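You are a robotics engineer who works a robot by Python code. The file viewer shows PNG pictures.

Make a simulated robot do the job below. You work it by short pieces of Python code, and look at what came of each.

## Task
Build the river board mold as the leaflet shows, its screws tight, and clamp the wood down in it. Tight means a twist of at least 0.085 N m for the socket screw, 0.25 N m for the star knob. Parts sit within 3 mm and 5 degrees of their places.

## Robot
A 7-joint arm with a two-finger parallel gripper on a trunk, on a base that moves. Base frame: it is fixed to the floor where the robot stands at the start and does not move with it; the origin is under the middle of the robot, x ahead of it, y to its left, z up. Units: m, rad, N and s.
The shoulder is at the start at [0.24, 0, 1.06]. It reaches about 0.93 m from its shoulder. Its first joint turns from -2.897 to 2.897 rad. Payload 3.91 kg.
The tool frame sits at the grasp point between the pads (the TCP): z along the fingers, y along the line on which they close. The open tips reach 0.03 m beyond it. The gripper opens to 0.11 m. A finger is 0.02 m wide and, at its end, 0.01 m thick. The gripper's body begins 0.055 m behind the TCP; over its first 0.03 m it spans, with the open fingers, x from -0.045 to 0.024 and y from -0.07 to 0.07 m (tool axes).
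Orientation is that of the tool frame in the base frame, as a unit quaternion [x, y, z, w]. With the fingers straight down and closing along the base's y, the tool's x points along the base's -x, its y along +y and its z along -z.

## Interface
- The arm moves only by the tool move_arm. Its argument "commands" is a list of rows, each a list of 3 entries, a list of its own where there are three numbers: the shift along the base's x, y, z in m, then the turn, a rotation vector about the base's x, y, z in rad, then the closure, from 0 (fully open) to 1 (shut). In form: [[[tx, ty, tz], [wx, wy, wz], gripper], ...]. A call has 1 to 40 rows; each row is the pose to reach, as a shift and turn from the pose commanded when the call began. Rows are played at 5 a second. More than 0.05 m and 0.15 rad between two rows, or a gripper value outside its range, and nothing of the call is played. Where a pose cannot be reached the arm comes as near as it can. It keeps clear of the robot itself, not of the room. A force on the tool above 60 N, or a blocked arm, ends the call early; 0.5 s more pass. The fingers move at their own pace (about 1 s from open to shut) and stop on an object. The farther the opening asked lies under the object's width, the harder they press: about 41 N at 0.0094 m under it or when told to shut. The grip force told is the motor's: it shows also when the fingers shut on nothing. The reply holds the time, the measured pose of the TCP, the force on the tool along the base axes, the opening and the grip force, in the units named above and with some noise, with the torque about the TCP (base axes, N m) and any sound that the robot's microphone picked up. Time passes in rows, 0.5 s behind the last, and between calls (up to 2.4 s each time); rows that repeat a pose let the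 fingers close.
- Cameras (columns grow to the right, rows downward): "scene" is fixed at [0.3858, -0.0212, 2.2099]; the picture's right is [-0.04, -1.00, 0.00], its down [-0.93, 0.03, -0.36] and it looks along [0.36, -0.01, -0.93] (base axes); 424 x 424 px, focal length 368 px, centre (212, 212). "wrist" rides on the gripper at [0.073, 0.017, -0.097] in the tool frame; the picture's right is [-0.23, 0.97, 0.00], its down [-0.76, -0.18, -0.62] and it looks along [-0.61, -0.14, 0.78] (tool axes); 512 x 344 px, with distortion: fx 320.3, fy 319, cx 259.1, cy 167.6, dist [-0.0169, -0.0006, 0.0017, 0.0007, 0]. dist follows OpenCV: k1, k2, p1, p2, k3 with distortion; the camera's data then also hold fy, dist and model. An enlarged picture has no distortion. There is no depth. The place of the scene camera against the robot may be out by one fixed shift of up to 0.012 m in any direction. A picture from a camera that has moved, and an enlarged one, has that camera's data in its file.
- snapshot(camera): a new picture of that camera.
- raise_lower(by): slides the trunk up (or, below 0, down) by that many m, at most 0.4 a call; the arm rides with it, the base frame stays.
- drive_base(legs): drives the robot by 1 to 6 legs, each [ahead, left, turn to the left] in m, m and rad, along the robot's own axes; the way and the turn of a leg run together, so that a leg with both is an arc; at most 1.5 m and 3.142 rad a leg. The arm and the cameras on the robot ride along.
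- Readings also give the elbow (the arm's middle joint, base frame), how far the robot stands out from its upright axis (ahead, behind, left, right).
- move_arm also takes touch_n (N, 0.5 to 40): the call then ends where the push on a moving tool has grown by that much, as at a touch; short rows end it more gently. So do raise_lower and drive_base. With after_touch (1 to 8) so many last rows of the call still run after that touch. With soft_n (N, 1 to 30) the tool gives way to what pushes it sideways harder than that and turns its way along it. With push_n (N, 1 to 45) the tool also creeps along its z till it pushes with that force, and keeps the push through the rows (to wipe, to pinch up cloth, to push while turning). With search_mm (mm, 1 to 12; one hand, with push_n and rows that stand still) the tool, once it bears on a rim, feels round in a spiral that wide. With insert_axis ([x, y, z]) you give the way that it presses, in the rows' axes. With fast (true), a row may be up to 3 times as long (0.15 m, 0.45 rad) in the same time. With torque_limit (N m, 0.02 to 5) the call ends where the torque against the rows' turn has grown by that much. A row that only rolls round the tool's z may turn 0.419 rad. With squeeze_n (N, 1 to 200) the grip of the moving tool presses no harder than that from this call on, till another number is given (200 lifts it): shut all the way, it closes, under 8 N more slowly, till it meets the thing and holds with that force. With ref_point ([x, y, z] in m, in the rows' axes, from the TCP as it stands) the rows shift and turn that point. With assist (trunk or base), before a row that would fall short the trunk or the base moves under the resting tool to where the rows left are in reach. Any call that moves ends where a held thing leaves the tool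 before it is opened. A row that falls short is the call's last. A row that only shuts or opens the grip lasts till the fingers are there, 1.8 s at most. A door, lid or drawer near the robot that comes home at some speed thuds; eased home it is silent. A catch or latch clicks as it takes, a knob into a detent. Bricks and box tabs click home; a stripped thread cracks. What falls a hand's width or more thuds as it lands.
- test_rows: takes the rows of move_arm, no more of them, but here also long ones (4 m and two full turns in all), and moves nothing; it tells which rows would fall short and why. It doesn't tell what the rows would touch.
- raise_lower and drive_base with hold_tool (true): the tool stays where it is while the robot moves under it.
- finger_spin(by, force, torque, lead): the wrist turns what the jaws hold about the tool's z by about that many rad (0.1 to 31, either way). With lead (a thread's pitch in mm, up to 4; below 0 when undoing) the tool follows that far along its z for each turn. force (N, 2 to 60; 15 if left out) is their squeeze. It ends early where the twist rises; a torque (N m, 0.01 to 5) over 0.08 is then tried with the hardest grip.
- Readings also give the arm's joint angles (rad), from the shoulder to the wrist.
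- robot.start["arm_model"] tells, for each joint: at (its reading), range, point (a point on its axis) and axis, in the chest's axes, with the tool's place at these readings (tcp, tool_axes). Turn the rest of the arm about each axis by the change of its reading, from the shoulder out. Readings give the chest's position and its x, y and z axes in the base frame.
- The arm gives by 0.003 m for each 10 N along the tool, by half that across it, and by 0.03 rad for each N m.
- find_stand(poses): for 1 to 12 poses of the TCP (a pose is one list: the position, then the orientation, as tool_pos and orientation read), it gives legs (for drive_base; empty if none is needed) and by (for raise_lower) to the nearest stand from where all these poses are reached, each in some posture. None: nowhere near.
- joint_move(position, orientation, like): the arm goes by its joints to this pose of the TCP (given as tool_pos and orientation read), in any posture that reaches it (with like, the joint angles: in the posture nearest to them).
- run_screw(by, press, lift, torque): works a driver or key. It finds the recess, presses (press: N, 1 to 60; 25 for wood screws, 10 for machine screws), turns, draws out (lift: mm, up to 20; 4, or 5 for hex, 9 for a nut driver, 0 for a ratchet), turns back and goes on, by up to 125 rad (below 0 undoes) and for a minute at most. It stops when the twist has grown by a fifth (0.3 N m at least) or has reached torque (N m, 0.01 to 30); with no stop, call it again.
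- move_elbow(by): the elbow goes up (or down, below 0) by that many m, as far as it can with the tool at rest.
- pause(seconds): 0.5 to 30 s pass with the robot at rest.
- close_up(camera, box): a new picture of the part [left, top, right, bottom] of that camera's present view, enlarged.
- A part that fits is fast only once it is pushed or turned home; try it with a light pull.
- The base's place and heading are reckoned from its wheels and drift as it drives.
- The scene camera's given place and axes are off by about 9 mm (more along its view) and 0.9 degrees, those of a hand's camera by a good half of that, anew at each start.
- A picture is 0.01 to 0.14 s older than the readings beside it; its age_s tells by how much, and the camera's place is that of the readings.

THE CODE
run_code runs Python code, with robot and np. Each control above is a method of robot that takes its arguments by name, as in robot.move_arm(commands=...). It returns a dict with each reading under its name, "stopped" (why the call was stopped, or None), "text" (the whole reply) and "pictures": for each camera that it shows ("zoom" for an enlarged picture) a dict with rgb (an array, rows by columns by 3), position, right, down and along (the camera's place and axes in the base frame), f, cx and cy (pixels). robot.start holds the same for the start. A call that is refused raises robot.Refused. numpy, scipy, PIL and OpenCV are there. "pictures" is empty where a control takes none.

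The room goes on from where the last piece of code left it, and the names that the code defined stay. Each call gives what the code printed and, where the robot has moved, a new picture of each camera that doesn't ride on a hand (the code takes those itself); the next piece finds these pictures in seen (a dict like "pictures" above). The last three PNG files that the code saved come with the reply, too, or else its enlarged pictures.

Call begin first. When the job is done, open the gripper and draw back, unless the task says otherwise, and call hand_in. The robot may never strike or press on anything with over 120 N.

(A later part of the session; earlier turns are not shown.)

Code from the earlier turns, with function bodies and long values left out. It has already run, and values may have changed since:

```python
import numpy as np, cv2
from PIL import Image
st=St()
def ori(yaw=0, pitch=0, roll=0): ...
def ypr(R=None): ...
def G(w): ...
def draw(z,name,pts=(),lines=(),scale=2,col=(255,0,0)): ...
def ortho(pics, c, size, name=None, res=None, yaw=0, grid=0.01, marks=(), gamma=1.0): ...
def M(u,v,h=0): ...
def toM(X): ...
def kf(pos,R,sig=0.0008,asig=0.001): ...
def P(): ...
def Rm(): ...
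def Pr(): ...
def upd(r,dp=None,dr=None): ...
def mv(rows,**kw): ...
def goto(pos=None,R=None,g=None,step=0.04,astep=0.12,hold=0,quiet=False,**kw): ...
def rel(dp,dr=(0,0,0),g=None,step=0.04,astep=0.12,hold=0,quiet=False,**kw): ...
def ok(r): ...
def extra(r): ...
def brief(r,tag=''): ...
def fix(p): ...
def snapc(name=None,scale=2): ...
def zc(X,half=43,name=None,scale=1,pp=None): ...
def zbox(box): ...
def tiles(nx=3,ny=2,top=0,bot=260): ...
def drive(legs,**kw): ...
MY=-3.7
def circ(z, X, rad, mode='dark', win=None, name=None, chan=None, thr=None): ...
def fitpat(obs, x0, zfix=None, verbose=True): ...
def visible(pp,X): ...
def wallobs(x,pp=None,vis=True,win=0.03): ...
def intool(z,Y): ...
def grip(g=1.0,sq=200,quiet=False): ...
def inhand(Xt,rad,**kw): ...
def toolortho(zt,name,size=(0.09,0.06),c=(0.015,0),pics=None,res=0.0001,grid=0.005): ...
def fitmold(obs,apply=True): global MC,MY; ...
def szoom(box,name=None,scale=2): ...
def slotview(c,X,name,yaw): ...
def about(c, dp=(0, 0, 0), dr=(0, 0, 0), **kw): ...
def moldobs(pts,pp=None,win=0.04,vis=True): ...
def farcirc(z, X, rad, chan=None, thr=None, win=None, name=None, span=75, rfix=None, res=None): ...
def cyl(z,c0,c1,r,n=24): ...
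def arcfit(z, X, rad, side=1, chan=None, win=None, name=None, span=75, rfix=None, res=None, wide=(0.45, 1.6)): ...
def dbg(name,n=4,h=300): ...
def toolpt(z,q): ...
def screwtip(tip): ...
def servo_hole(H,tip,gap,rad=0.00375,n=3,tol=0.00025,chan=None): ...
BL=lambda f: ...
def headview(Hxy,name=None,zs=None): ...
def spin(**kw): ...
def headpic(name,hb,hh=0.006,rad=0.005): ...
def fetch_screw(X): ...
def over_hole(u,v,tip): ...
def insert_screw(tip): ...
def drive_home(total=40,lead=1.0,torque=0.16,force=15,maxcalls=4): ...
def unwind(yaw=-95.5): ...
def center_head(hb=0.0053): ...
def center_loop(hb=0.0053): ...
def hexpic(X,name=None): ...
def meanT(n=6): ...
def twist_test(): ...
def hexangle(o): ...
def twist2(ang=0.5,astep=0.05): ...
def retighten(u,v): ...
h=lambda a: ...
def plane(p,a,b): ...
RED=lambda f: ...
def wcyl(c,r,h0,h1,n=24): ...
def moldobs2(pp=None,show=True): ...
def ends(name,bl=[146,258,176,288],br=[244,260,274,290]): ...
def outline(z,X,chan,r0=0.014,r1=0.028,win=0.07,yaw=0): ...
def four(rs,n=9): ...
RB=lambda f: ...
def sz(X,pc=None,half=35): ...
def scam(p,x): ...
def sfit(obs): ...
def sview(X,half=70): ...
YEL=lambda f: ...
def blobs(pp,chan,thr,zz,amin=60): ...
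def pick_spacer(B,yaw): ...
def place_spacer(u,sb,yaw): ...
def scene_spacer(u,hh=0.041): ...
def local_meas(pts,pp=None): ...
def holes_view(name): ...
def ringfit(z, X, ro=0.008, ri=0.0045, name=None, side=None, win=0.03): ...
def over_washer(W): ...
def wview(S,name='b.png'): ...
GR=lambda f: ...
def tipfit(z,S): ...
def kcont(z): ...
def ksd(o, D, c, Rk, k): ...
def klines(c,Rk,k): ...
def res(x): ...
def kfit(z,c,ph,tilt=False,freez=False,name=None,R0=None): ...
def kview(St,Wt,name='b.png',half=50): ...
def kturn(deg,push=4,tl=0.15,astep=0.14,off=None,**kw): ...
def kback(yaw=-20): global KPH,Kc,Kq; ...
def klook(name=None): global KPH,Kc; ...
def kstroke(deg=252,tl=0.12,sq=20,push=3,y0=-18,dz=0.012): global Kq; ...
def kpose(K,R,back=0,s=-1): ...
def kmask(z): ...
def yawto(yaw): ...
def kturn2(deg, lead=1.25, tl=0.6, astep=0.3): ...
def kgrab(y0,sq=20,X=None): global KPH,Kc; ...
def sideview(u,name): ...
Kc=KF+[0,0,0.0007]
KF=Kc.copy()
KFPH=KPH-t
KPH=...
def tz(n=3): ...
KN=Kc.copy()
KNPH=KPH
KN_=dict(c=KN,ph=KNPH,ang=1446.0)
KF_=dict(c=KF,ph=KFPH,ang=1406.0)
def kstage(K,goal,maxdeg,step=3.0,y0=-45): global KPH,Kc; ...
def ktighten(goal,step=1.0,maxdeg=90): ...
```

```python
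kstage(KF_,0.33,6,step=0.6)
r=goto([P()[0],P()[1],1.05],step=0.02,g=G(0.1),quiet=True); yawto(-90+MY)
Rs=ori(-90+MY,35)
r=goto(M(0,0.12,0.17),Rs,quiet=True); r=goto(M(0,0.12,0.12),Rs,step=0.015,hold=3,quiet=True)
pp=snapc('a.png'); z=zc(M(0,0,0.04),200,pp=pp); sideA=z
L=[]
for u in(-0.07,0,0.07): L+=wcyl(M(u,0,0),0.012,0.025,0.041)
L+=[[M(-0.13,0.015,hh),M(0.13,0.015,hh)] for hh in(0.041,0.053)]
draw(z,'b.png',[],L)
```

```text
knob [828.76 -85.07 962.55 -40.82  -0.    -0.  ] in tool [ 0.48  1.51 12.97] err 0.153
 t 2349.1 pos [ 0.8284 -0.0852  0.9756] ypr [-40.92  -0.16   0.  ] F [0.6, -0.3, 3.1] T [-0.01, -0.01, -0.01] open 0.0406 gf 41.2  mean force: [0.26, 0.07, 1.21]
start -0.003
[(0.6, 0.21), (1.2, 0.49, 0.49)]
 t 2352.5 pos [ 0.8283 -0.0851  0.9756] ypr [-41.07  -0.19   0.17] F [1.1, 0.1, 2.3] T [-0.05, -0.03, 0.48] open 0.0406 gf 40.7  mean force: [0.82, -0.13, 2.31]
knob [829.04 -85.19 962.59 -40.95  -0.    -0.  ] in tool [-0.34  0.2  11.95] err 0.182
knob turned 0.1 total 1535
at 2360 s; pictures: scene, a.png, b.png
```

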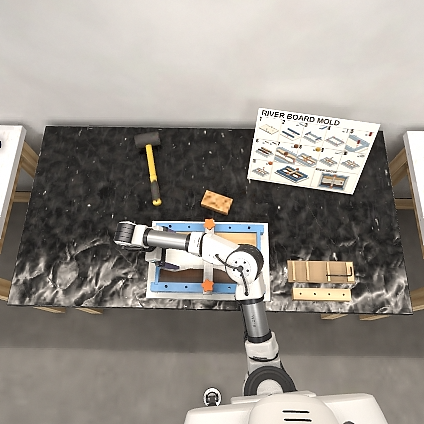

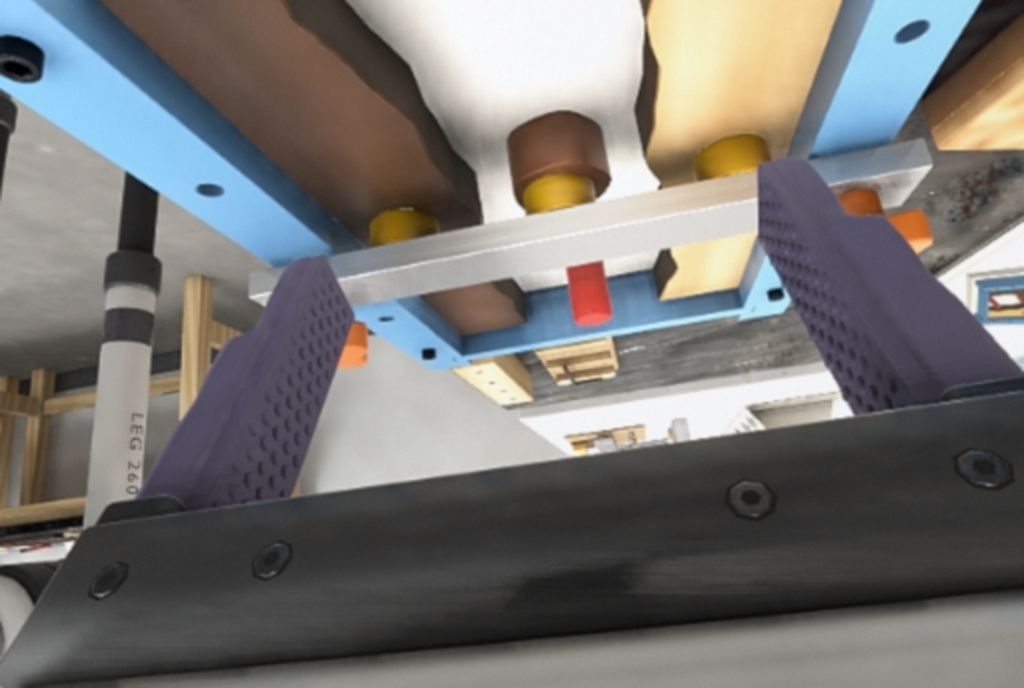

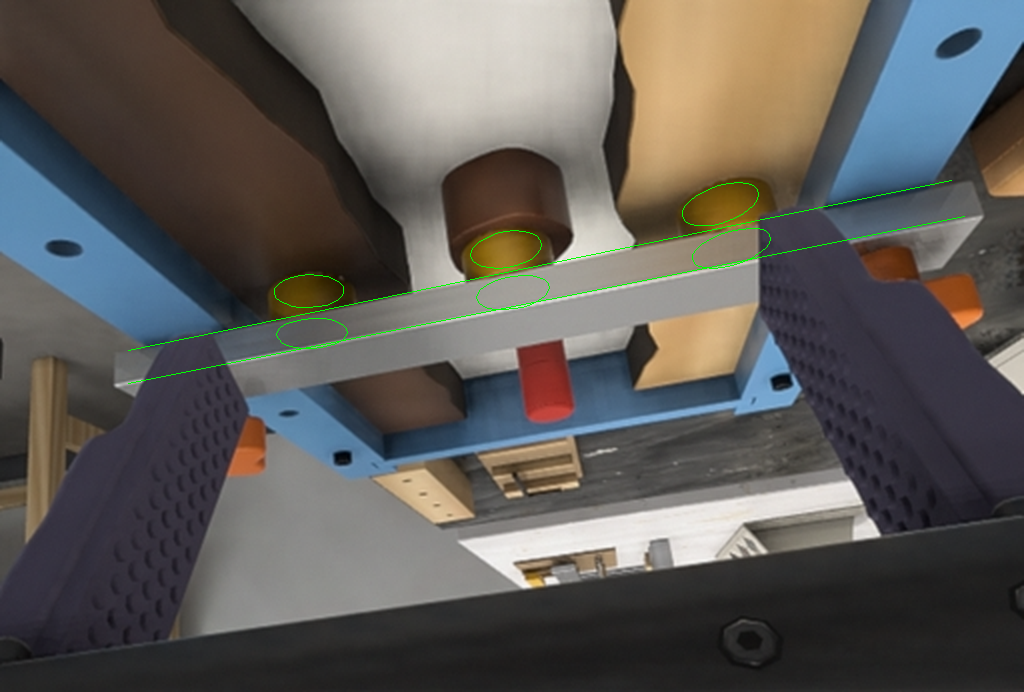

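```python
R=ori(-90+MY,15); outs=[]
r=goto(M(0,0.09,0.16),R,quiet=True)
for u in(-0.07,0,0.07):
    r=goto(M(u*0.8,0.05,0.135),R,step=0.02,hold=3,quiet=True); pp=snapc()
    X=M(u,0,0.025); z=zc(X,70,pp=pp)
    Y,d,e=arcfit(z,X,0.0145,side=-1,chan=(YEL if u<=0 else (lambda f:(f[...,1]-f[...,2])/(f.sum(2)+1)*400)),span=70,wide=(0.7,1.3)); print('spacer',u,np.round(toM(Y)*1000,1),round(d*1000,1),round(e*1000,2))
    if u==0:
        Y,d,e=arcfit(z,M(0,0,0),0.021,side=-1,chan=lambda f:-f.mean(2),span=70,wide=(0.7,1.3)); print('cookie',np.round(toM(Y)*1000,1),round(d*1000,1),round(e*1000,2))
dbg('a.png',4,h=260)
Rs=ori(-90+MY,35); ims=[]
for u in(0.11,-0.11):
    r=goto([P()[0],P()[1],1.04],quiet=True); r=goto(M(u,0.085,0.16),Rs,quiet=True); r=goto(M(u,0.085,0.105),Rs,step=0.015,hold=3,quiet=True)
    z=zc(M(u,0,0.06),70); ims.append(z['rgb'])
Image.fromarray(np.hstack(ims)[::-1,::-1]).resize((1536,519),Image.LANCZOS).save('b.png')
r=goto([P()[0],P()[1],1.06],quiet=True)
```

```text
spacer -0.07 [-70.   -1.9  25. ] 29.9 0.04
spacer 0 [-0.2 -0.6 25. ] 30.0 0.03
cookie [ 0.9 -2.   0. ] 43.2 0.25
spacer 0.07 [70.7  0.6 25. ] 29.3 0.04
at 2373 s; pictures: scene, a.png, b.png
```

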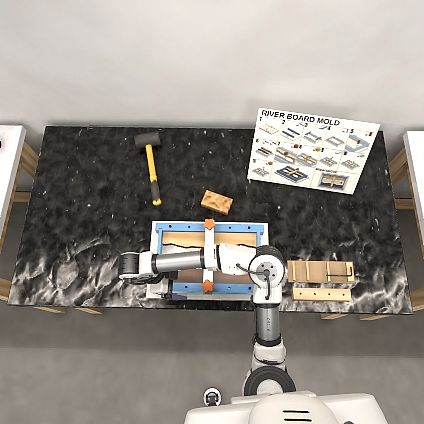

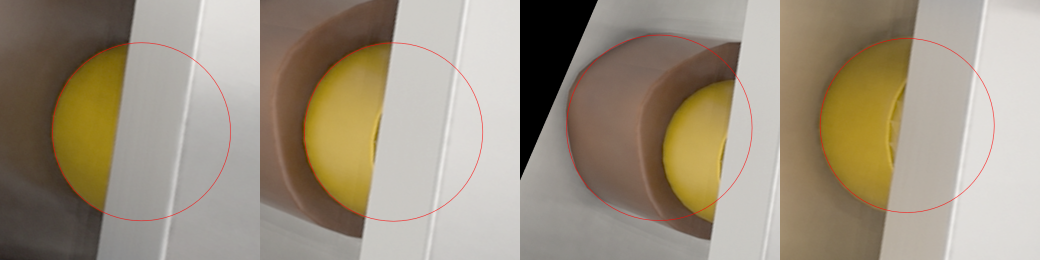

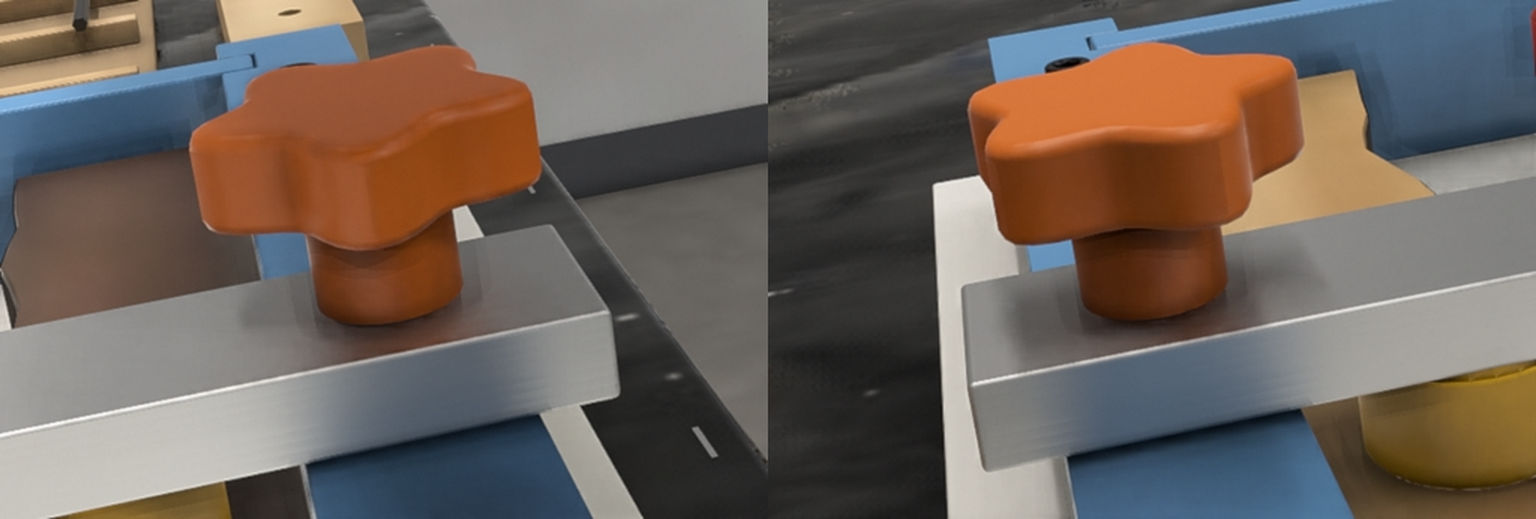

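```python
r=goto(M(0,0,0.18),ori(-90+MY),quiet=True); yawto(-270+MY)
R=ori(-270+MY,15)
for u in(-0.07,0,0.07):
    r=goto(M(u*0.8,-0.05,0.135),R,step=0.02,hold=3,quiet=True); pp=snapc()
    X=M(u,0,0.025); z=zc(X,70,pp=pp)
    Y,d,e=arcfit(z,X,0.015,side=-1,chan=(YEL if u<=0 else (lambda f:(f[...,1]-f[...,2])/(f.sum(2)+1)*400)),span=70,wide=(0.7,1.3)); print('spacer',u,np.round(toM(Y)*1000,1),round(d*1000,1),round(e*1000,2))
    if u==0:
        Y,d,e=arcfit(z,M(0,0,0),0.021,side=-1,chan=lambda f:-f.mean(2),span=70,wide=(0.7,1.3)); print('cookie',np.round(toM(Y)*1000,1),round(d*1000,1),round(e*1000,2))
r=goto(M(0,0,0.18),ori(-270+MY),quiet=True); yawto(-90+MY)
ims=[]
for u,v in((0.08,0.08),(0.08,-0.12),(-0.08,0.08),(-0.08,-0.12)):
    r=goto(M(u,v-0.04,0.17),ori(-90+MY,-12),hold=2,quiet=True); pp=snapc(); ims.append(pp['rgb'])
Image.fromarray(np.vstack([np.hstack(ims[:2]),np.hstack(ims[2:])])).resize((1536,1032),Image.LANCZOS).save('a.png')
```

```text
spacer -0.07 [-70.8   0.4  25. ] 29.9 0.04
spacer 0 [-0.2  2.2 25. ] 30.0 0.04
cookie [0.8 1.4 0. ] 42.5 0.3
spacer 0.07 [71.1  2.2 25. ] 29.3 0.07
at 2393 s; pictures: scene, a.png
```

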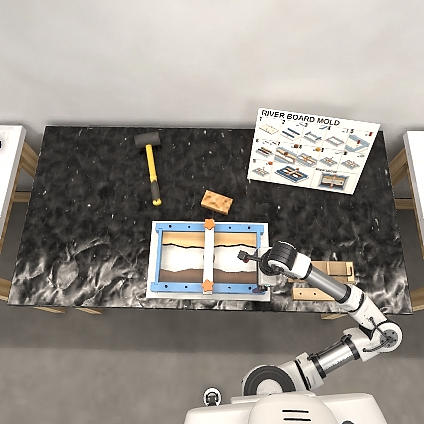

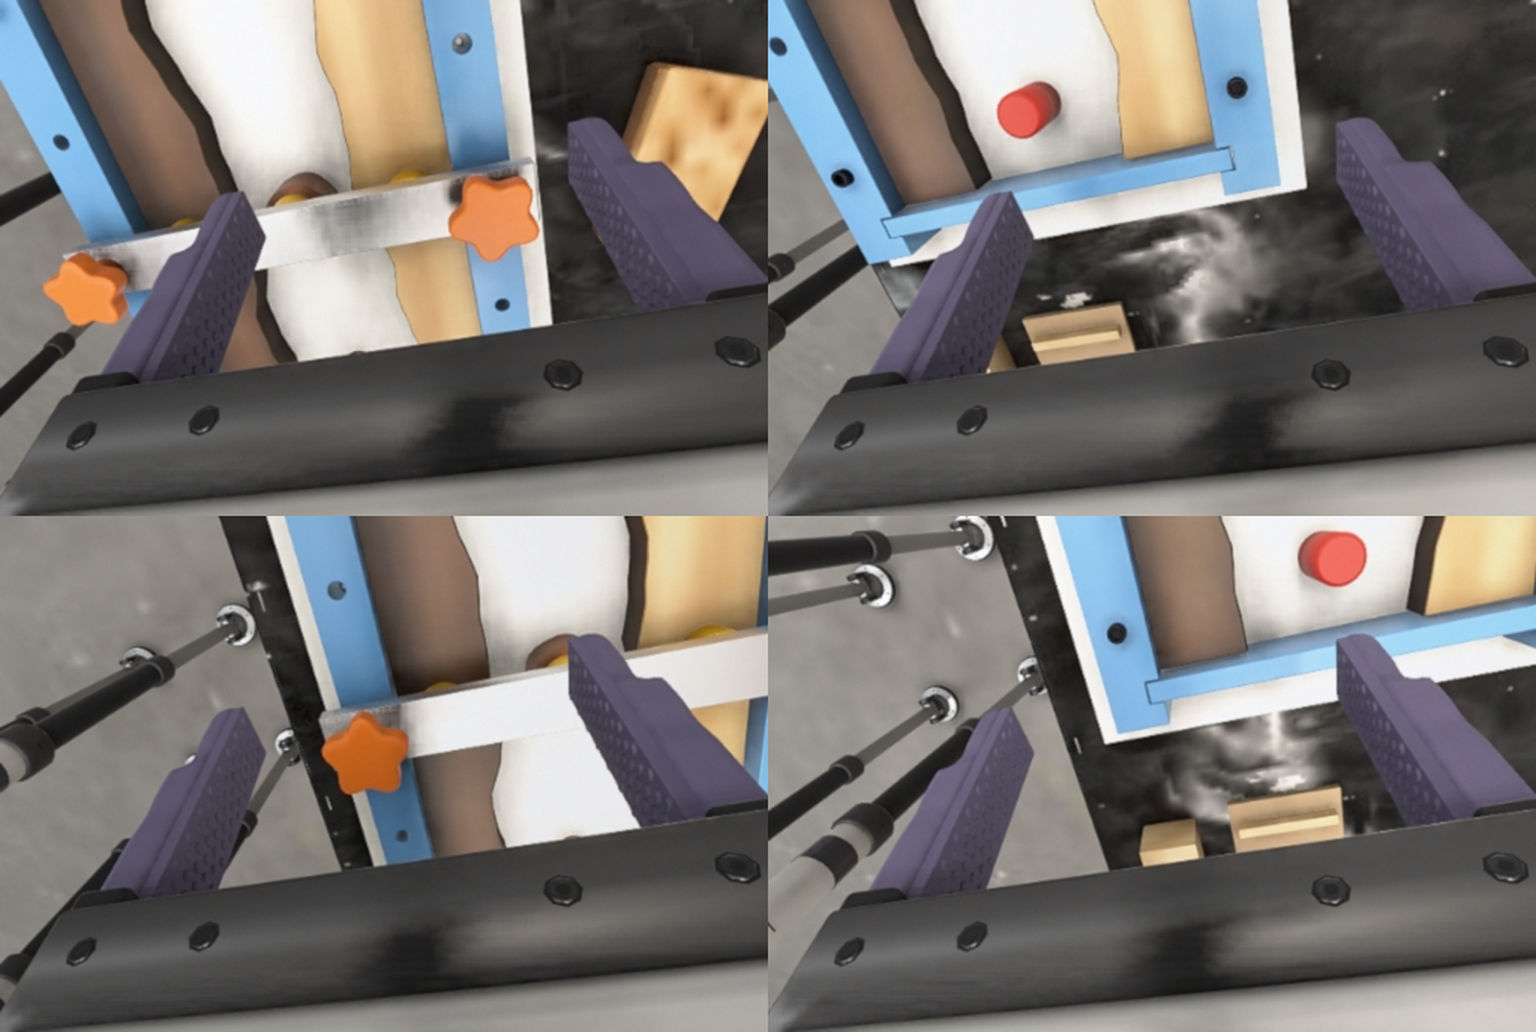

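```python
r=goto([0.66,-0.36,1.12],ori(-90),g=0.0,hold=2)
r=drive([[-0.12,0,0]])
s1=robot.close_up(camera='scene',box=[140,200,280,310])['pictures']['zoom']['rgb']
s2=robot.close_up(camera='scene',box=[244,102,384,212])['pictures']['zoom']['rgb']
Image.fromarray(s1).resize((s1.shape[1]*2,s1.shape[0]*2),Image.LANCZOS).save('a.png')
Image.fromarray(s2).resize((s2.shape[1]*3,s2.shape[0]*3),Image.LANCZOS).save('b.png')
now=robot.snapshot(camera='scene')['pictures']['scene']['rgb']
Image.fromarray(np.hstack([robot.start['pictures']['scene']['rgb'],now])).resize((1696,848),Image.LANCZOS).save('c.png')
```

```text
t 2394.8 pos [ 0.6592 -0.3592  1.1194] ypr [-89.89  -0.06   0.  ] F [0.9, -0.3, 0.0] T [0.0, 0.01, 0.02] open 0.11 gf 0.1  mean force: [0.25, -0.43, 0.32]
 t 2396.3 pos [ 0.5428 -0.3524  1.1178] ypr [-89.84  -0.08   0.08] F [0.4, -0.2, 0.7] T [0.01, -0.02, 0.01] open 0.11 gf 0.1  
base [-0.0711, -0.1621, -0.042] chest [0.0682, -0.1676, 1.0771] elbow [0.2378, -0.5022, 1.2013]
at 2396 s; pictures: scene, a.png, b.png, c.png
```

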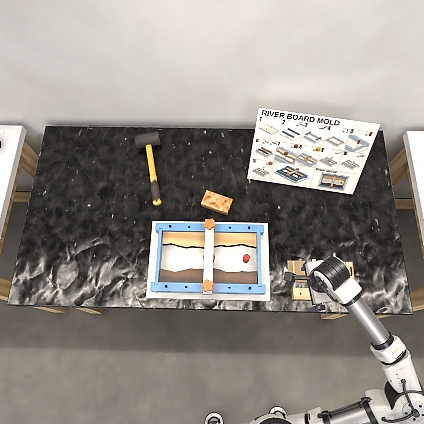

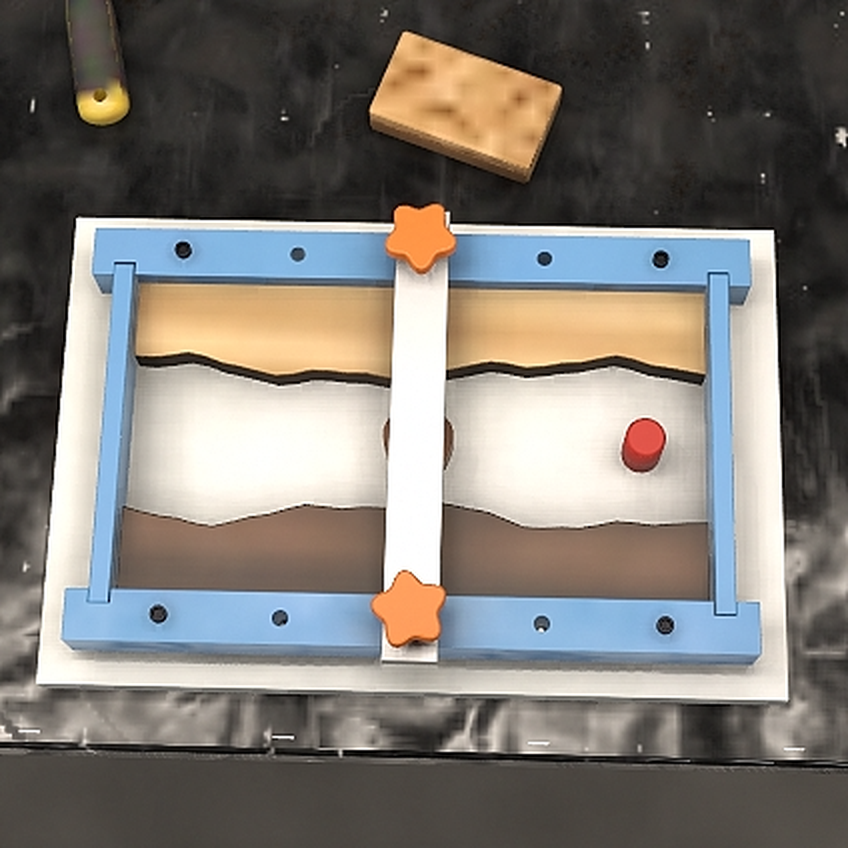

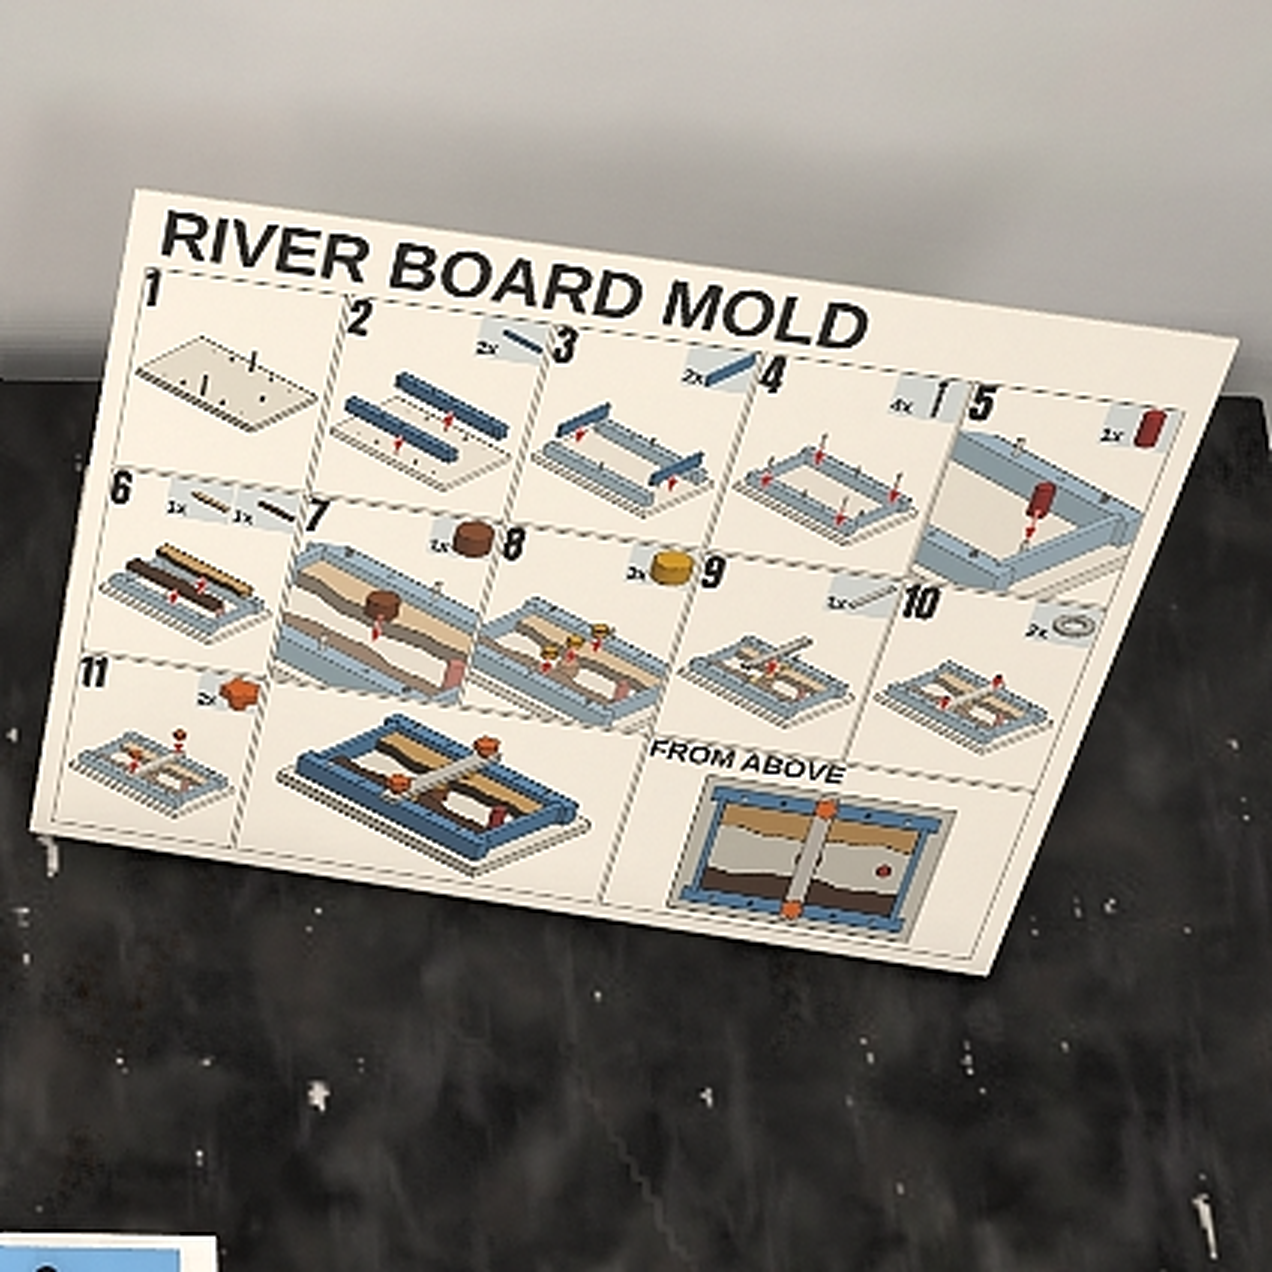

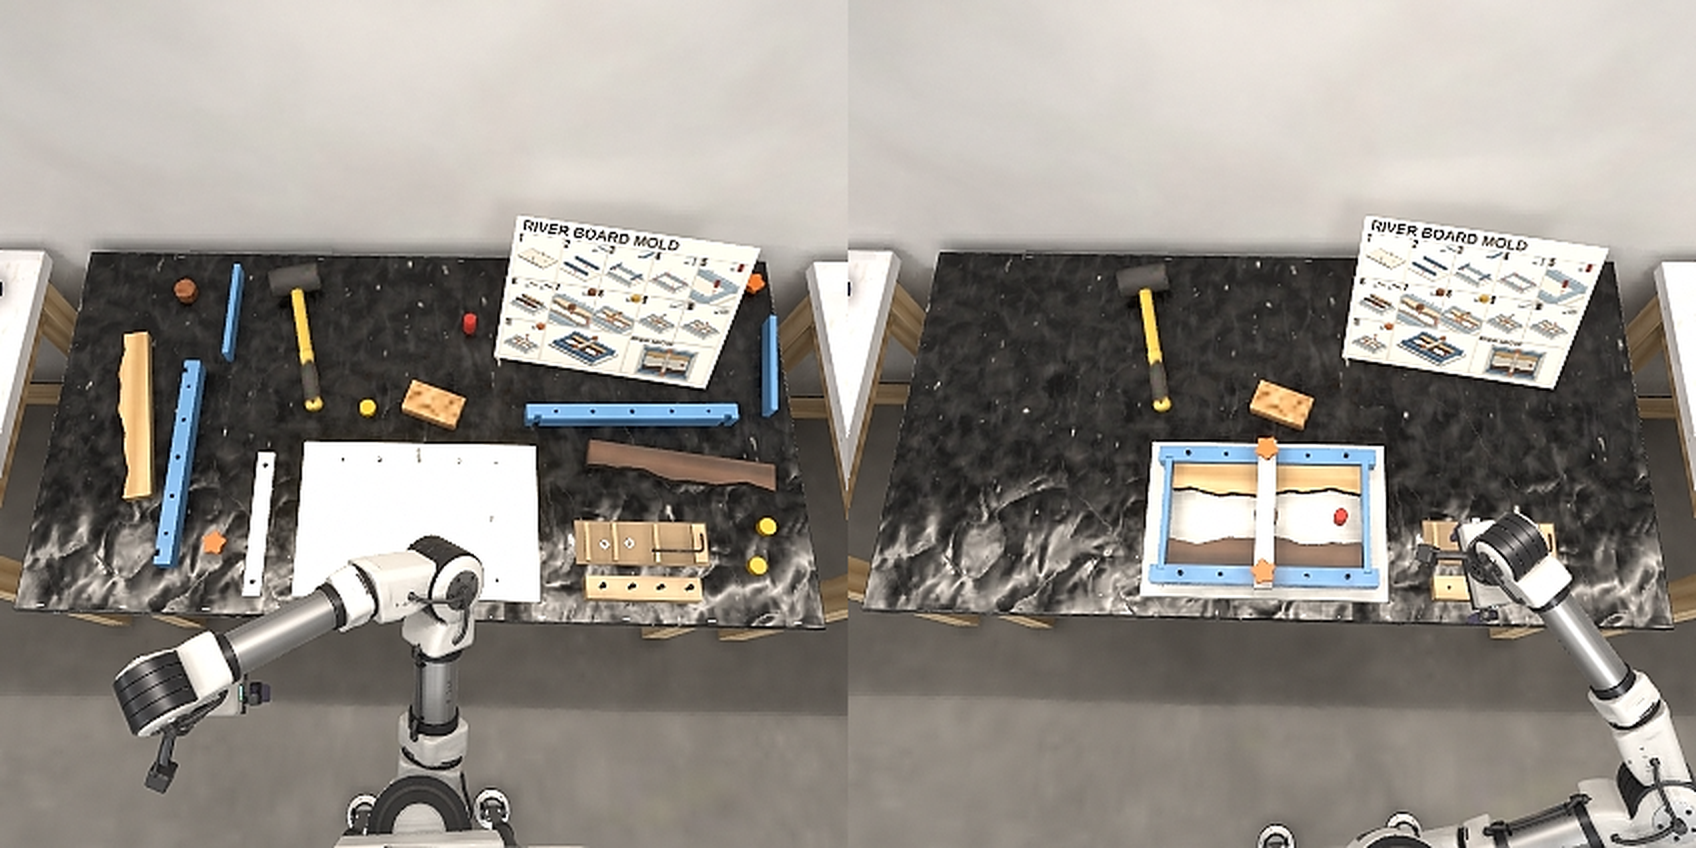

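```python
r=drive([[0.115,0,0]])
r=goto(M(-0.06,-0.02,0.19),ori(-20),g=G(0.1),hold=2); pp=snapc(); fitmold(moldobs2(pp)); fitmold(moldobs2(pp))
def headfit(X):
    z=zc(X,43); Y,d,e=arcfit(z,X,0.0048,chan=BL,rfix=0.0048,span=100); return z,Y,e
def over_screw(u,v,yaw=-60):
    X=M(u,v,0.045); R=ori(yaw)
    r=goto([P()[0],P()[1],1.04],step=0.02,quiet=True); yawto(yaw)
    r=goto([X[0],X[1],1.04],R,g=G(0.024),quiet=True)
    r=goto([X[0],X[1],0.972],R,step=0.015,hold=2,quiet=True)
    for i in range(3):
        z,X,e=headfit(X); q=intool(z,X); print('head in tool',np.round(q*1000,2),round(e*1000,3))
        if np.linalg.norm(q[:2])<0.0005: break
        r=goto([X[0],X[1],0.972],R,hold=2,quiet=True)
    r=goto([X[0],X[1],0.9555],R,step=0.003,hold=1,touch_n=2.5,quiet=True)
    if not r['stopped']: r=rel([0,0,-0.008],step=0.0007,hold=1,touch_n=2.5)
    r=rel([0,0,0.0006],hold=2,quiet=True)
    z,X,e=headfit(X); q=intool(z,X); print('head in tool',np.round(q*1000,2),round(e*1000,3))
    if np.linalg.norm(q[:2])>0.0005:
        r=goto([X[0],X[1],P()[2]],R,hold=2,quiet=True); z,X,e=headfit(X); print('head in tool',np.round(intool(z,X)*1000,2))
    return z,X
z,X=over_screw(-0.11,-0.145); Image.fromarray(z['rgb']).save('a.png')
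```

```text
t 2397.8 pos [ 0.6553 -0.358   1.1169] ypr [-89.84  -0.     0.  ] F [-0.6, -0.5, 0.6] T [-0.03, -0.02, -0.01] open 0.11 gf 0.1  
base [0.041, -0.1643, -0.04] chest [0.1823, -0.1718, 1.0765] elbow [0.3478, -0.5076, 1.1989]
 t 2400.6 pos [ 0.6589 -0.0796  1.0714] ypr [-19.94   0.03  -0.19] F [0.0, 0.8, 0.5] T [-0.01, 0.0, -0.03] open 0.1002 gf 0.1  mean force: [0.25, -0.06, -0.14]
(0.11, 0.075) [12.29 21.12] 8.5 0.285 X; (0.11, -0.075) [ 1.28 -2.36] 9.0 0.025 ; (0.11, -0.145) [ 7.86 -6.68] 9.6 0.213 X; (-0.11, -0.075) [ 20.31 -15.08] 8.8 0.189 X; (-0.11, -0.145) [ 0.87 -1.55] 9.6 0.017 ; 
mold [ 0.7213 -0.0713 -8.6625] shift [ 1.2 -2.2] res [ 0.08  0.01 -0.08 -0.01 -0.07]
(0.11, 0.075) [  9.67 -11.52] 9.7 0.29 X; (0.11, -0.075) [0.09 0.03] 9.0 0.025 ; (0.11, -0.145) [ 6.65 -2.73] 9.6 0.2 X; (-0.11, -0.075) [19.28 -1.59] 8.7 0.266 X; (-0.11, -0.145) [-0.07 -0.01] 9.6 0.018 ; 
mold [ 0.7213 -0.0713 -8.6664] shift [0. 0.] res [ 0.08  0.01 -0.08 -0.01 -0.  ]
head in tool [ 0.36 -0.71 46.6 ] 0.017
head in tool [ 0.63  0.73 46.24] 0.014
head in tool [ 0.11 -0.56 46.56] 0.015
 t 2412.6 pos [ 0.5909 -0.1977  0.9503] ypr [-59.84  -0.16   0.04] F [0.0, 0.1, 0.7] T [0.04, -0.03, 0.01] open 0.0242 gf 0.0 STOP stopped in row 12: the force on the tool changed by as much as was asked; the commanded pose now lies on the row's line, as far along as the tool got
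head in tool [-0.55 -0.74 25.12] 0.019
head in tool [-0.35  0.7  25.11]
at 2414 s; pictures: scene, a.png
```

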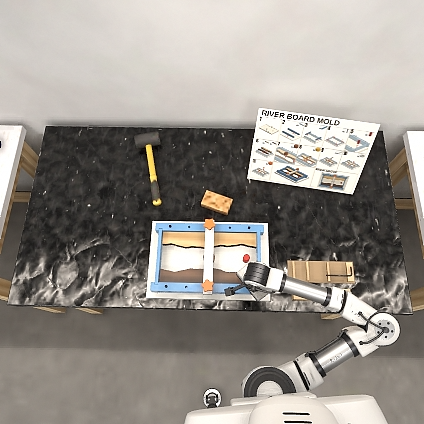

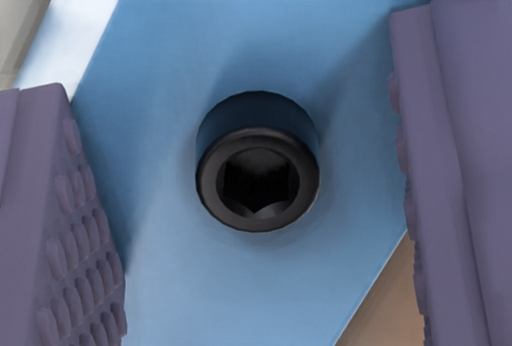

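```python
def screwtest(z0,X,goal=0.12,step=1.0,maxdeg=24):
    r=grip(G(0.014),7,quiet=True); r=grip(1.0,40); R0=Rm()
    t0=tz(4); tot=0; log=[('start',round(t0,3))]
    while tot<maxdeg:
        w=Rm().apply([0,0,np.radians(step)])
        r=mv([[[0,0,0],list(map(float,w*k/2)),st.g] for k in(1,2)]); tot+=step; t=r['torque'][2]
        if not ok(r) or 'crack' in r['text']: brief(r); break
        ts=tz(3)
        if ts>goal-0.015: ts=tz(6)
        log.append((tot,t,round(ts,3)))
        if ts>=goal: break
    print(log); brief(st.r)
    r=grip(G(0.024),40,quiet=True); r=goto(None,R0,hold=2,quiet=True)
    z1,X1,e=headfit(X)
    st.sims.append(np.vstack([(255*(ortho(zz,XX,(0.016,0.016),res=0.00005)/255.)**0.5).astype(np.uint8) for zz,XX in((z0,X),(z1,X1))]))
    Image.fromarray(np.hstack(st.sims)).save('a.png')
    r=rel([0,0,0.03],step=0.01,quiet=True)
st.sims=[]
screwtest(z,X)
```

```text
t 2417.2 pos [ 0.5897 -0.1991  0.9504] ypr [-60.33  -0.07  -0.01] F [1.8, 1.7, 0.0] T [-0.01, -0.02, -0.05] open 0.0085 gf 41.1  mean force: [1.87, 1.14, 0.18]
[('start', -0.028), (1.0, -0.02, -0.013), (2.0, 0.03, -0.003), (3.0, 0.03, -0.003), (4.0, 0.05, -0.023), (5.0, 0.08, 0.01), (6.0, 0.04, 0.0), (7.0, 0.05, 0.04), (8.0, 0.07, 0.003), (9.0, 0.02, 0.013), (10.0, 0.06, -0.013), (11.0, 0.1, 0.01), (12.0, 0.08, 0.057), (13.0, 0.07, 0.013), (14.0, 0.09, 0.04), (15.0, 0.1, 0.06), (16.0, 0.11, 0.05), (17.0, 0.13, 0.027), (18.0, 0.13, 0.007), (19.0, 0.15, 0.047), (20.0, 0.11, 0.057), (21.0, 0.07, 0.043), (22.0, 0.07, 0.03), (23.0, 0.11, 0.08), (24.0, 0.12, 0.06)]
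 t 2456.2 pos [ 0.5895 -0.1991  0.95  ] ypr [-84.09   0.21   0.02] F [0.3, 3.3, -0.1] T [0.06, 0.0, 0.07] open 0.0083 gf 40.7  mean force: [0.47, 2.2, -0.11]
at 2460 s; pictures: scene, a.png
```

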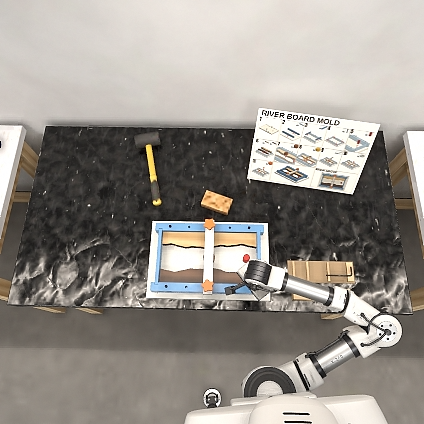

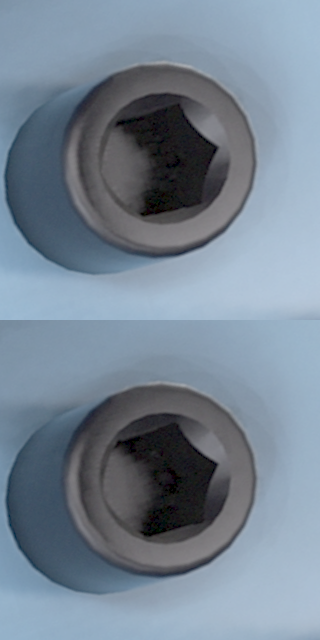

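```python
def hexang(z,X,keep=True):
    res=0.00004; o=ortho(z,X,(0.012,0.012),res=res); g=np.log(cv2.GaussianBlur(o.astype(float).mean(2),(0,0),1.5)+6); H=o.shape[0]
    gx=np.gradient(g,axis=1); gy=np.gradient(g,axis=0); yy,xx=np.mgrid[:H,:H]; r=np.hypot(xx-H/2,yy-H/2)*res
    m=(r>0.0016)&(r<0.0027); w=np.hypot(gx,gy)[m]**2; a=np.arctan2(gy,gx)[m]
    c=(w*np.exp(6j*a)).sum()/w.sum(); ang=np.degrees(np.angle(c))/6   # grows clockwise
    im=(255*(o/255.)**0.5).astype(np.uint8)
    for k in range(6):
        t=np.radians(ang+30+60*k); cv2.line(im,(int(H/2+75*np.cos(t)),int(H/2+75*np.sin(t))),(int(H/2+110*np.cos(t)),int(H/2+110*np.sin(t))),(255,0,0),1,cv2.LINE_AA)
    if keep: st.dbg.append(im)
    return round(ang,1),round(abs(c),2)
def sock(X):
    z=zc(X,43); Y,d,e=arcfit(z,X,0.0048,chan=BL,rfix=0.0048,span=45); st.dbg.pop(); return hexang(z,Y)
z,X=over_screw(-0.11,-0.145); print('open',hexang(z,X),sock(X))
r=grip(G(0.014),7,quiet=True); r=grip(1.0,7); print('7 N',sock(X),tz(4))
r=grip(1.0,40); print('40 N',sock(X),tz(4))
for i in range(5):
    w=Rm().apply([0,0,np.radians(5)]); r=mv([[[0,0,0],list(map(float,w*k/3)),st.g] for k in(1,2,3)],torque_limit=0.2)
    print(round(ypr()[0],1),'T',r['torque'][2],'open',r['opening'],sock(X),r['stopped'] or '')
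    if r['stopped']: break
dbg('a.png',8,h=200)
```

```text
head in tool [ 1.07 -0.12 46.82] 0.017
head in tool [-0.39 -0.   46.97] 0.019
 t 2467.8 pos [ 0.5902 -0.1976  0.9498] ypr [-59.85   0.1    0.06] F [0.1, 0.0, 0.1] T [0.01, -0.02, -0.01] open 0.0243 gf 0.1 STOP stopped in row 8: the force on the tool changed by as much as was asked; the commanded pose now lies on the row's line, as far along as the tool got
head in tool [ 0.25 -0.11 25.33] 0.019
open (np.float64(13.6), np.float64(0.6)) (np.float64(13.6), np.float64(0.59))
 t 2471.6 pos [ 0.5897 -0.1982  0.9509] ypr [-60.09  -0.05   0.19] F [-0.6, 0.0, 0.5] T [-0.04, -0.02, 0.0] open 0.009 gf 6.8  mean force: [-0.08, 0.09, -0.26]
7 N (np.float64(13.0), np.float64(0.58)) 0.004999999999999999
 t 2473.5 pos [ 0.5897 -0.1985  0.9514] ypr [-60.14  -0.11   0.24] F [-0.5, -0.6, 0.1] T [0.04, 0.04, -0.02] open 0.0089 gf 41.4  mean force: [-0.19, -0.21, -0.17]
40 N (np.float64(12.6), np.float64(0.56)) -0.0175
-65.1 T 0.02 open 0.0084 (np.float64(13.2), np.float64(0.6)) 
-70.0 T 0.05 open 0.0084 (np.float64(13.6), np.float64(0.66)) 
-74.9 T 0.11 open 0.0084 (np.float64(16.1), np.float64(0.63)) 
-79.9 T 0.12 open 0.0084 (np.float64(19.9), np.float64(0.53)) 
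-84.9 T 0.11 open 0.0083 (np.float64(24.4), np.float64(0.44))
at 2479 s; pictures: scene, a.png
```

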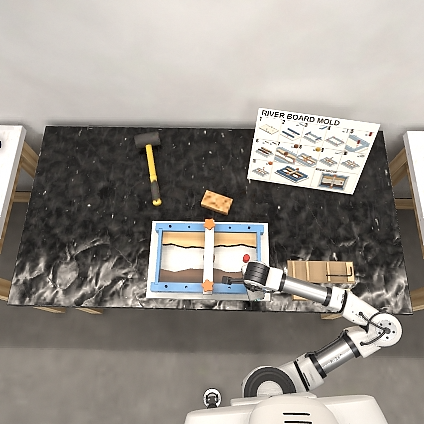

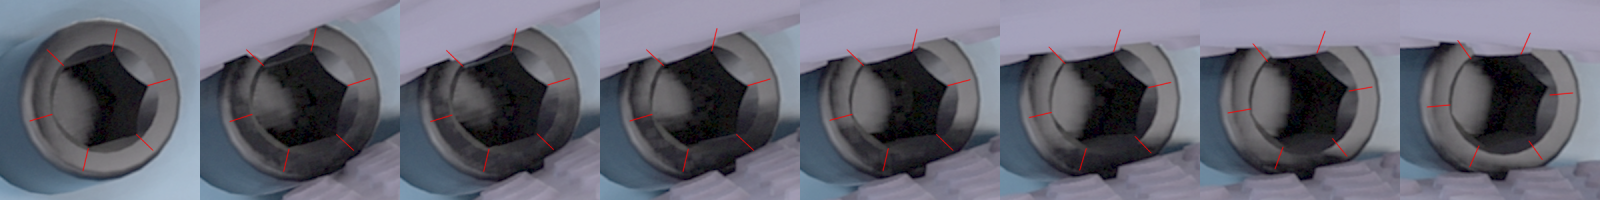

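```python
def screwon(X,n=14,step=6,goal=0.2):
    log=[]; last=sock(X)[0]; stall=0
    for i in range(n):
        w=Rm().apply([0,0,np.radians(step)]); r=mv([[[0,0,0],list(map(float,w*k/3)),st.g] for k in(1,2,3)])
        t=r['torque'][2]; a=float(sock(X)[0]); d=(a-last+30)%60-30; last=a
        log.append((round(float(ypr()[0])),t,round(d,1)))
        if not ok(r) or 'crack' in r['text']: brief(r); break
        if t>=goal: 
            ts=tz(4); log.append(('rest',round(ts,3)))
            if ts>goal-0.04: break
    print(log); brief(st.r)
screwon(X); dbg('a.png',8,h=200)
```

```text
[(-91, 0.06, np.float64(-9.4)), (-97, 0.17, 2.3), (-103, 0.11, 0.7), (-109, 0.08, -5.5), (-115, 0.03, 2.2), (-121, 0.05, -0.2), (-127, 0.07, -1.1), (-133, 0.05, 1.6), (-139, 0.11, 5.1), (-145, 0.11, 4.8), (-151, 0.12, -5.1), (-157, 0.06, 1.3), (-163, 0.09, 0.8), (-169, 0.09, -1.9)]
 t 2491.5 pos [ 0.5901 -0.1984  0.9518] ypr [-168.83    0.13   -0.14] F [-2.5, 0.7, 0.3] T [0.04, 0.01, 0.09] open 0.0087 gf 40.5
at 2491 s; pictures: scene, a.png
```

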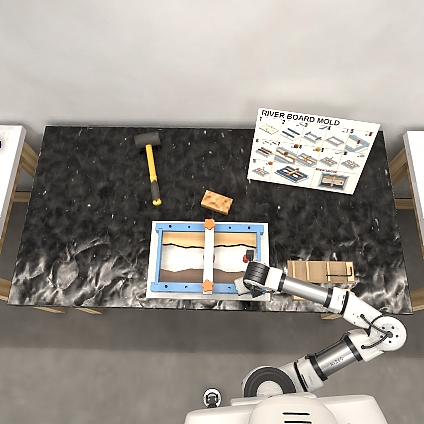

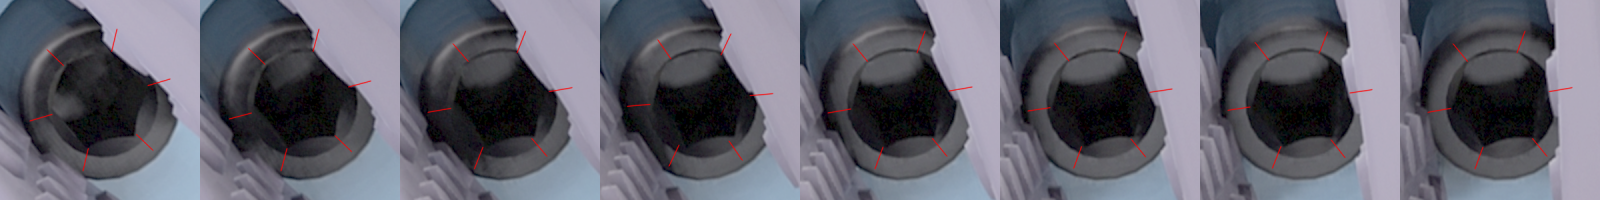

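```python
r=grip(G(0.024),40,quiet=True); print('open here',sock(X))
r=rel([0,0,0.003],quiet=True); yawto(-60); r=goto([X[0],X[1],0.9515],ori(-60),hold=2,quiet=True,touch_n=3)
z,X,e=headfit(X); st.dbg.pop(); print('open, first view',hexang(z,X))
def hexang_im(o,res):
    o=255*(o/255.)**2; g=np.log(cv2.GaussianBlur(o.astype(float).mean(2),(0,0),1.2)+6); H=o.shape[0]
    gx=np.gradient(g,axis=1); gy=np.gradient(g,axis=0); yy,xx=np.mgrid[:H,:H]; r=np.hypot(xx-H/2,yy-H/2)*res
    m=(r>0.0016)&(r<0.0027); w=np.hypot(gx,gy)[m]**2; a=np.arctan2(gy,gx)[m]; c=(w*np.exp(6j*a)).sum()/w.sum(); return round(np.degrees(np.angle(c))/6,1)
print('before any test',hexang_im(st.sims[0][:320],0.00005),'after first',hexang_im(st.sims[0][320:],0.00005))
dbg('a.png',2,h=400)
```

```text
open here (np.float64(19.2), np.float64(0.39))
open, first view (np.float64(17.8), np.float64(0.51))
before any test 16.7 after first 13.6
at 2496 s; pictures: scene, a.png
```

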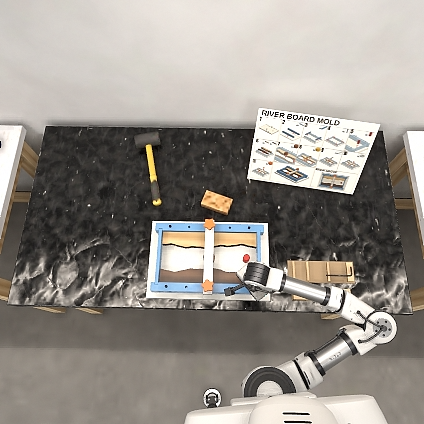

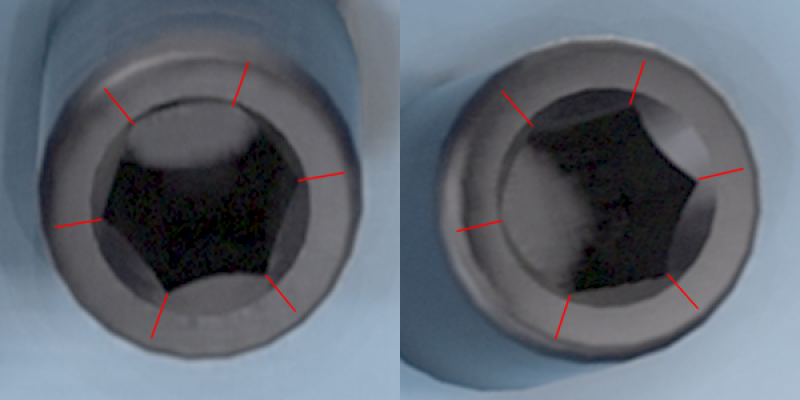

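```python
def screwcheck(u,v,yaw=-60):
    z,X=over_screw(u,v,yaw); a0=hexang(z,X)[0]; i0=st.dbg[-1]
    if np.linalg.norm(intool(z,X)[:2])>0.0012: print('off centre'); rel([0,0,0.03],step=0.01,quiet=True); return
    r=grip(G(0.014),7,quiet=True); r=grip(1.0,7,quiet=True); r=grip(1.0,40,quiet=True); log=[]
    for i in range(24):
        w=Rm().apply([0,0,np.radians(5)]); r=mv([[[0,0,0],list(map(float,w*k/2)),st.g] for k in(1,2)]); log.append(r['torque'][2])
        if not ok(r) or 'crack' in r['text'] or r['torque'][2]>0.25: brief(r); break
    r=grip(G(0.024),40,quiet=True); r=rel([0,0,0.003],quiet=True); yawto(yaw); r=goto([X[0],X[1],0.9515],ori(yaw),hold=2,quiet=True,touch_n=3)
    z,X,e=headfit(X); a1=hexang(z,X)[0]; st.sims.append(np.vstack([i0,st.dbg[-1]]))
    print((u,v),'socket',a0,'->',a1,'twist',log,'top 5 mean',round(np.mean(sorted(log)[-5:]),3))
    rel([0,0,0.03],step=0.01,quiet=True)
rel([0,0,0.03],step=0.01,quiet=True); st.sims=[]
for u,v in((0.11,-0.145),(0.11,0.145),(-0.11,0.145)): screwcheck(u,v)
Image.fromarray(np.hstack(st.sims)).save('a.png')
```

```text
head in tool [-0.52 -1.01 46.47] 0.019
head in tool [-0.17  0.33 46.29] 0.014
 t 2506.6 pos [ 0.8081 -0.2319  0.9508] ypr [-60.1    0.27  -0.24] F [0.3, 0.2, 0.5] T [0.0, -0.03, 0.02] open 0.0238 gf 0.1 STOP stopped in row 12: the force on the tool changed by as much as was asked; the commanded pose now lies on the row's line, as far along as the tool got
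head in tool [-0.76 -1.3  25.45] 0.016
head in tool [-0.06  0.48 25.16]
(0.11, -0.145) socket -17.5 -> -12.7 twist [0.09, 0.09, 0.07, 0.07, 0.0, 0.02, 0.04, 0.02, 0.04, 0.11, 0.11, 0.15, 0.14, 0.14, 0.11, 0.12, 0.03, 0.03, 0.08, 0.03, 0.09, 0.07, 0.1, 0.1] top 5 mean 0.132
head in tool [ 0.12 -0.38 46.72] 0.015
 t 2546.7 pos [0.8522 0.0548 0.9502] ypr [-60.1    0.11  -0.2 ] F [-0.1, -0.2, -0.7] T [-0.03, 0.03, 0.0] open 0.0235 gf 0.2 STOP stopped in row 11: the force on the tool changed by as much as was asked; the commanded pose now lies on the row's line, as far along as the tool got
head in tool [-0.33 -0.37 25.05] 0.017
(0.11, 0.145) socket 13.6 -> 16.6 twist [0.06, 0.02, 0.09, 0.09, 0.11, 0.1, 0.12, 0.15, 0.06, 0.04, 0.04, 0.01, 0.04, 0.03, 0.13, 0.07, 0.14, 0.14, 0.14, 0.05, 0.1, 0.07, -0.02, -0.01] top 5 mean 0.14
head in tool [-2.06 -0.83 46.6 ] 0.014
head in tool [ 0.92  1.14 46.39] 0.014
head in tool [-0.01  0.48 46.55] 0.015
 t 2585.6 pos [0.6366 0.0878 0.9506] ypr [-60.     0.16  -0.04] F [-0.4, 0.0, 1.0] T [-0.03, 0.01, 0.01] open 0.0236 gf 0.1 STOP stopped in row 10: the force on the tool changed by as much as was asked; the commanded pose now lies on the row's line, as far along as the tool got
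head in tool [ 0.44 -1.82 25.48] 0.018
head in tool [-0.61  1.05 25.84]
off centre
at 2588 s; pictures: scene, a.png
```

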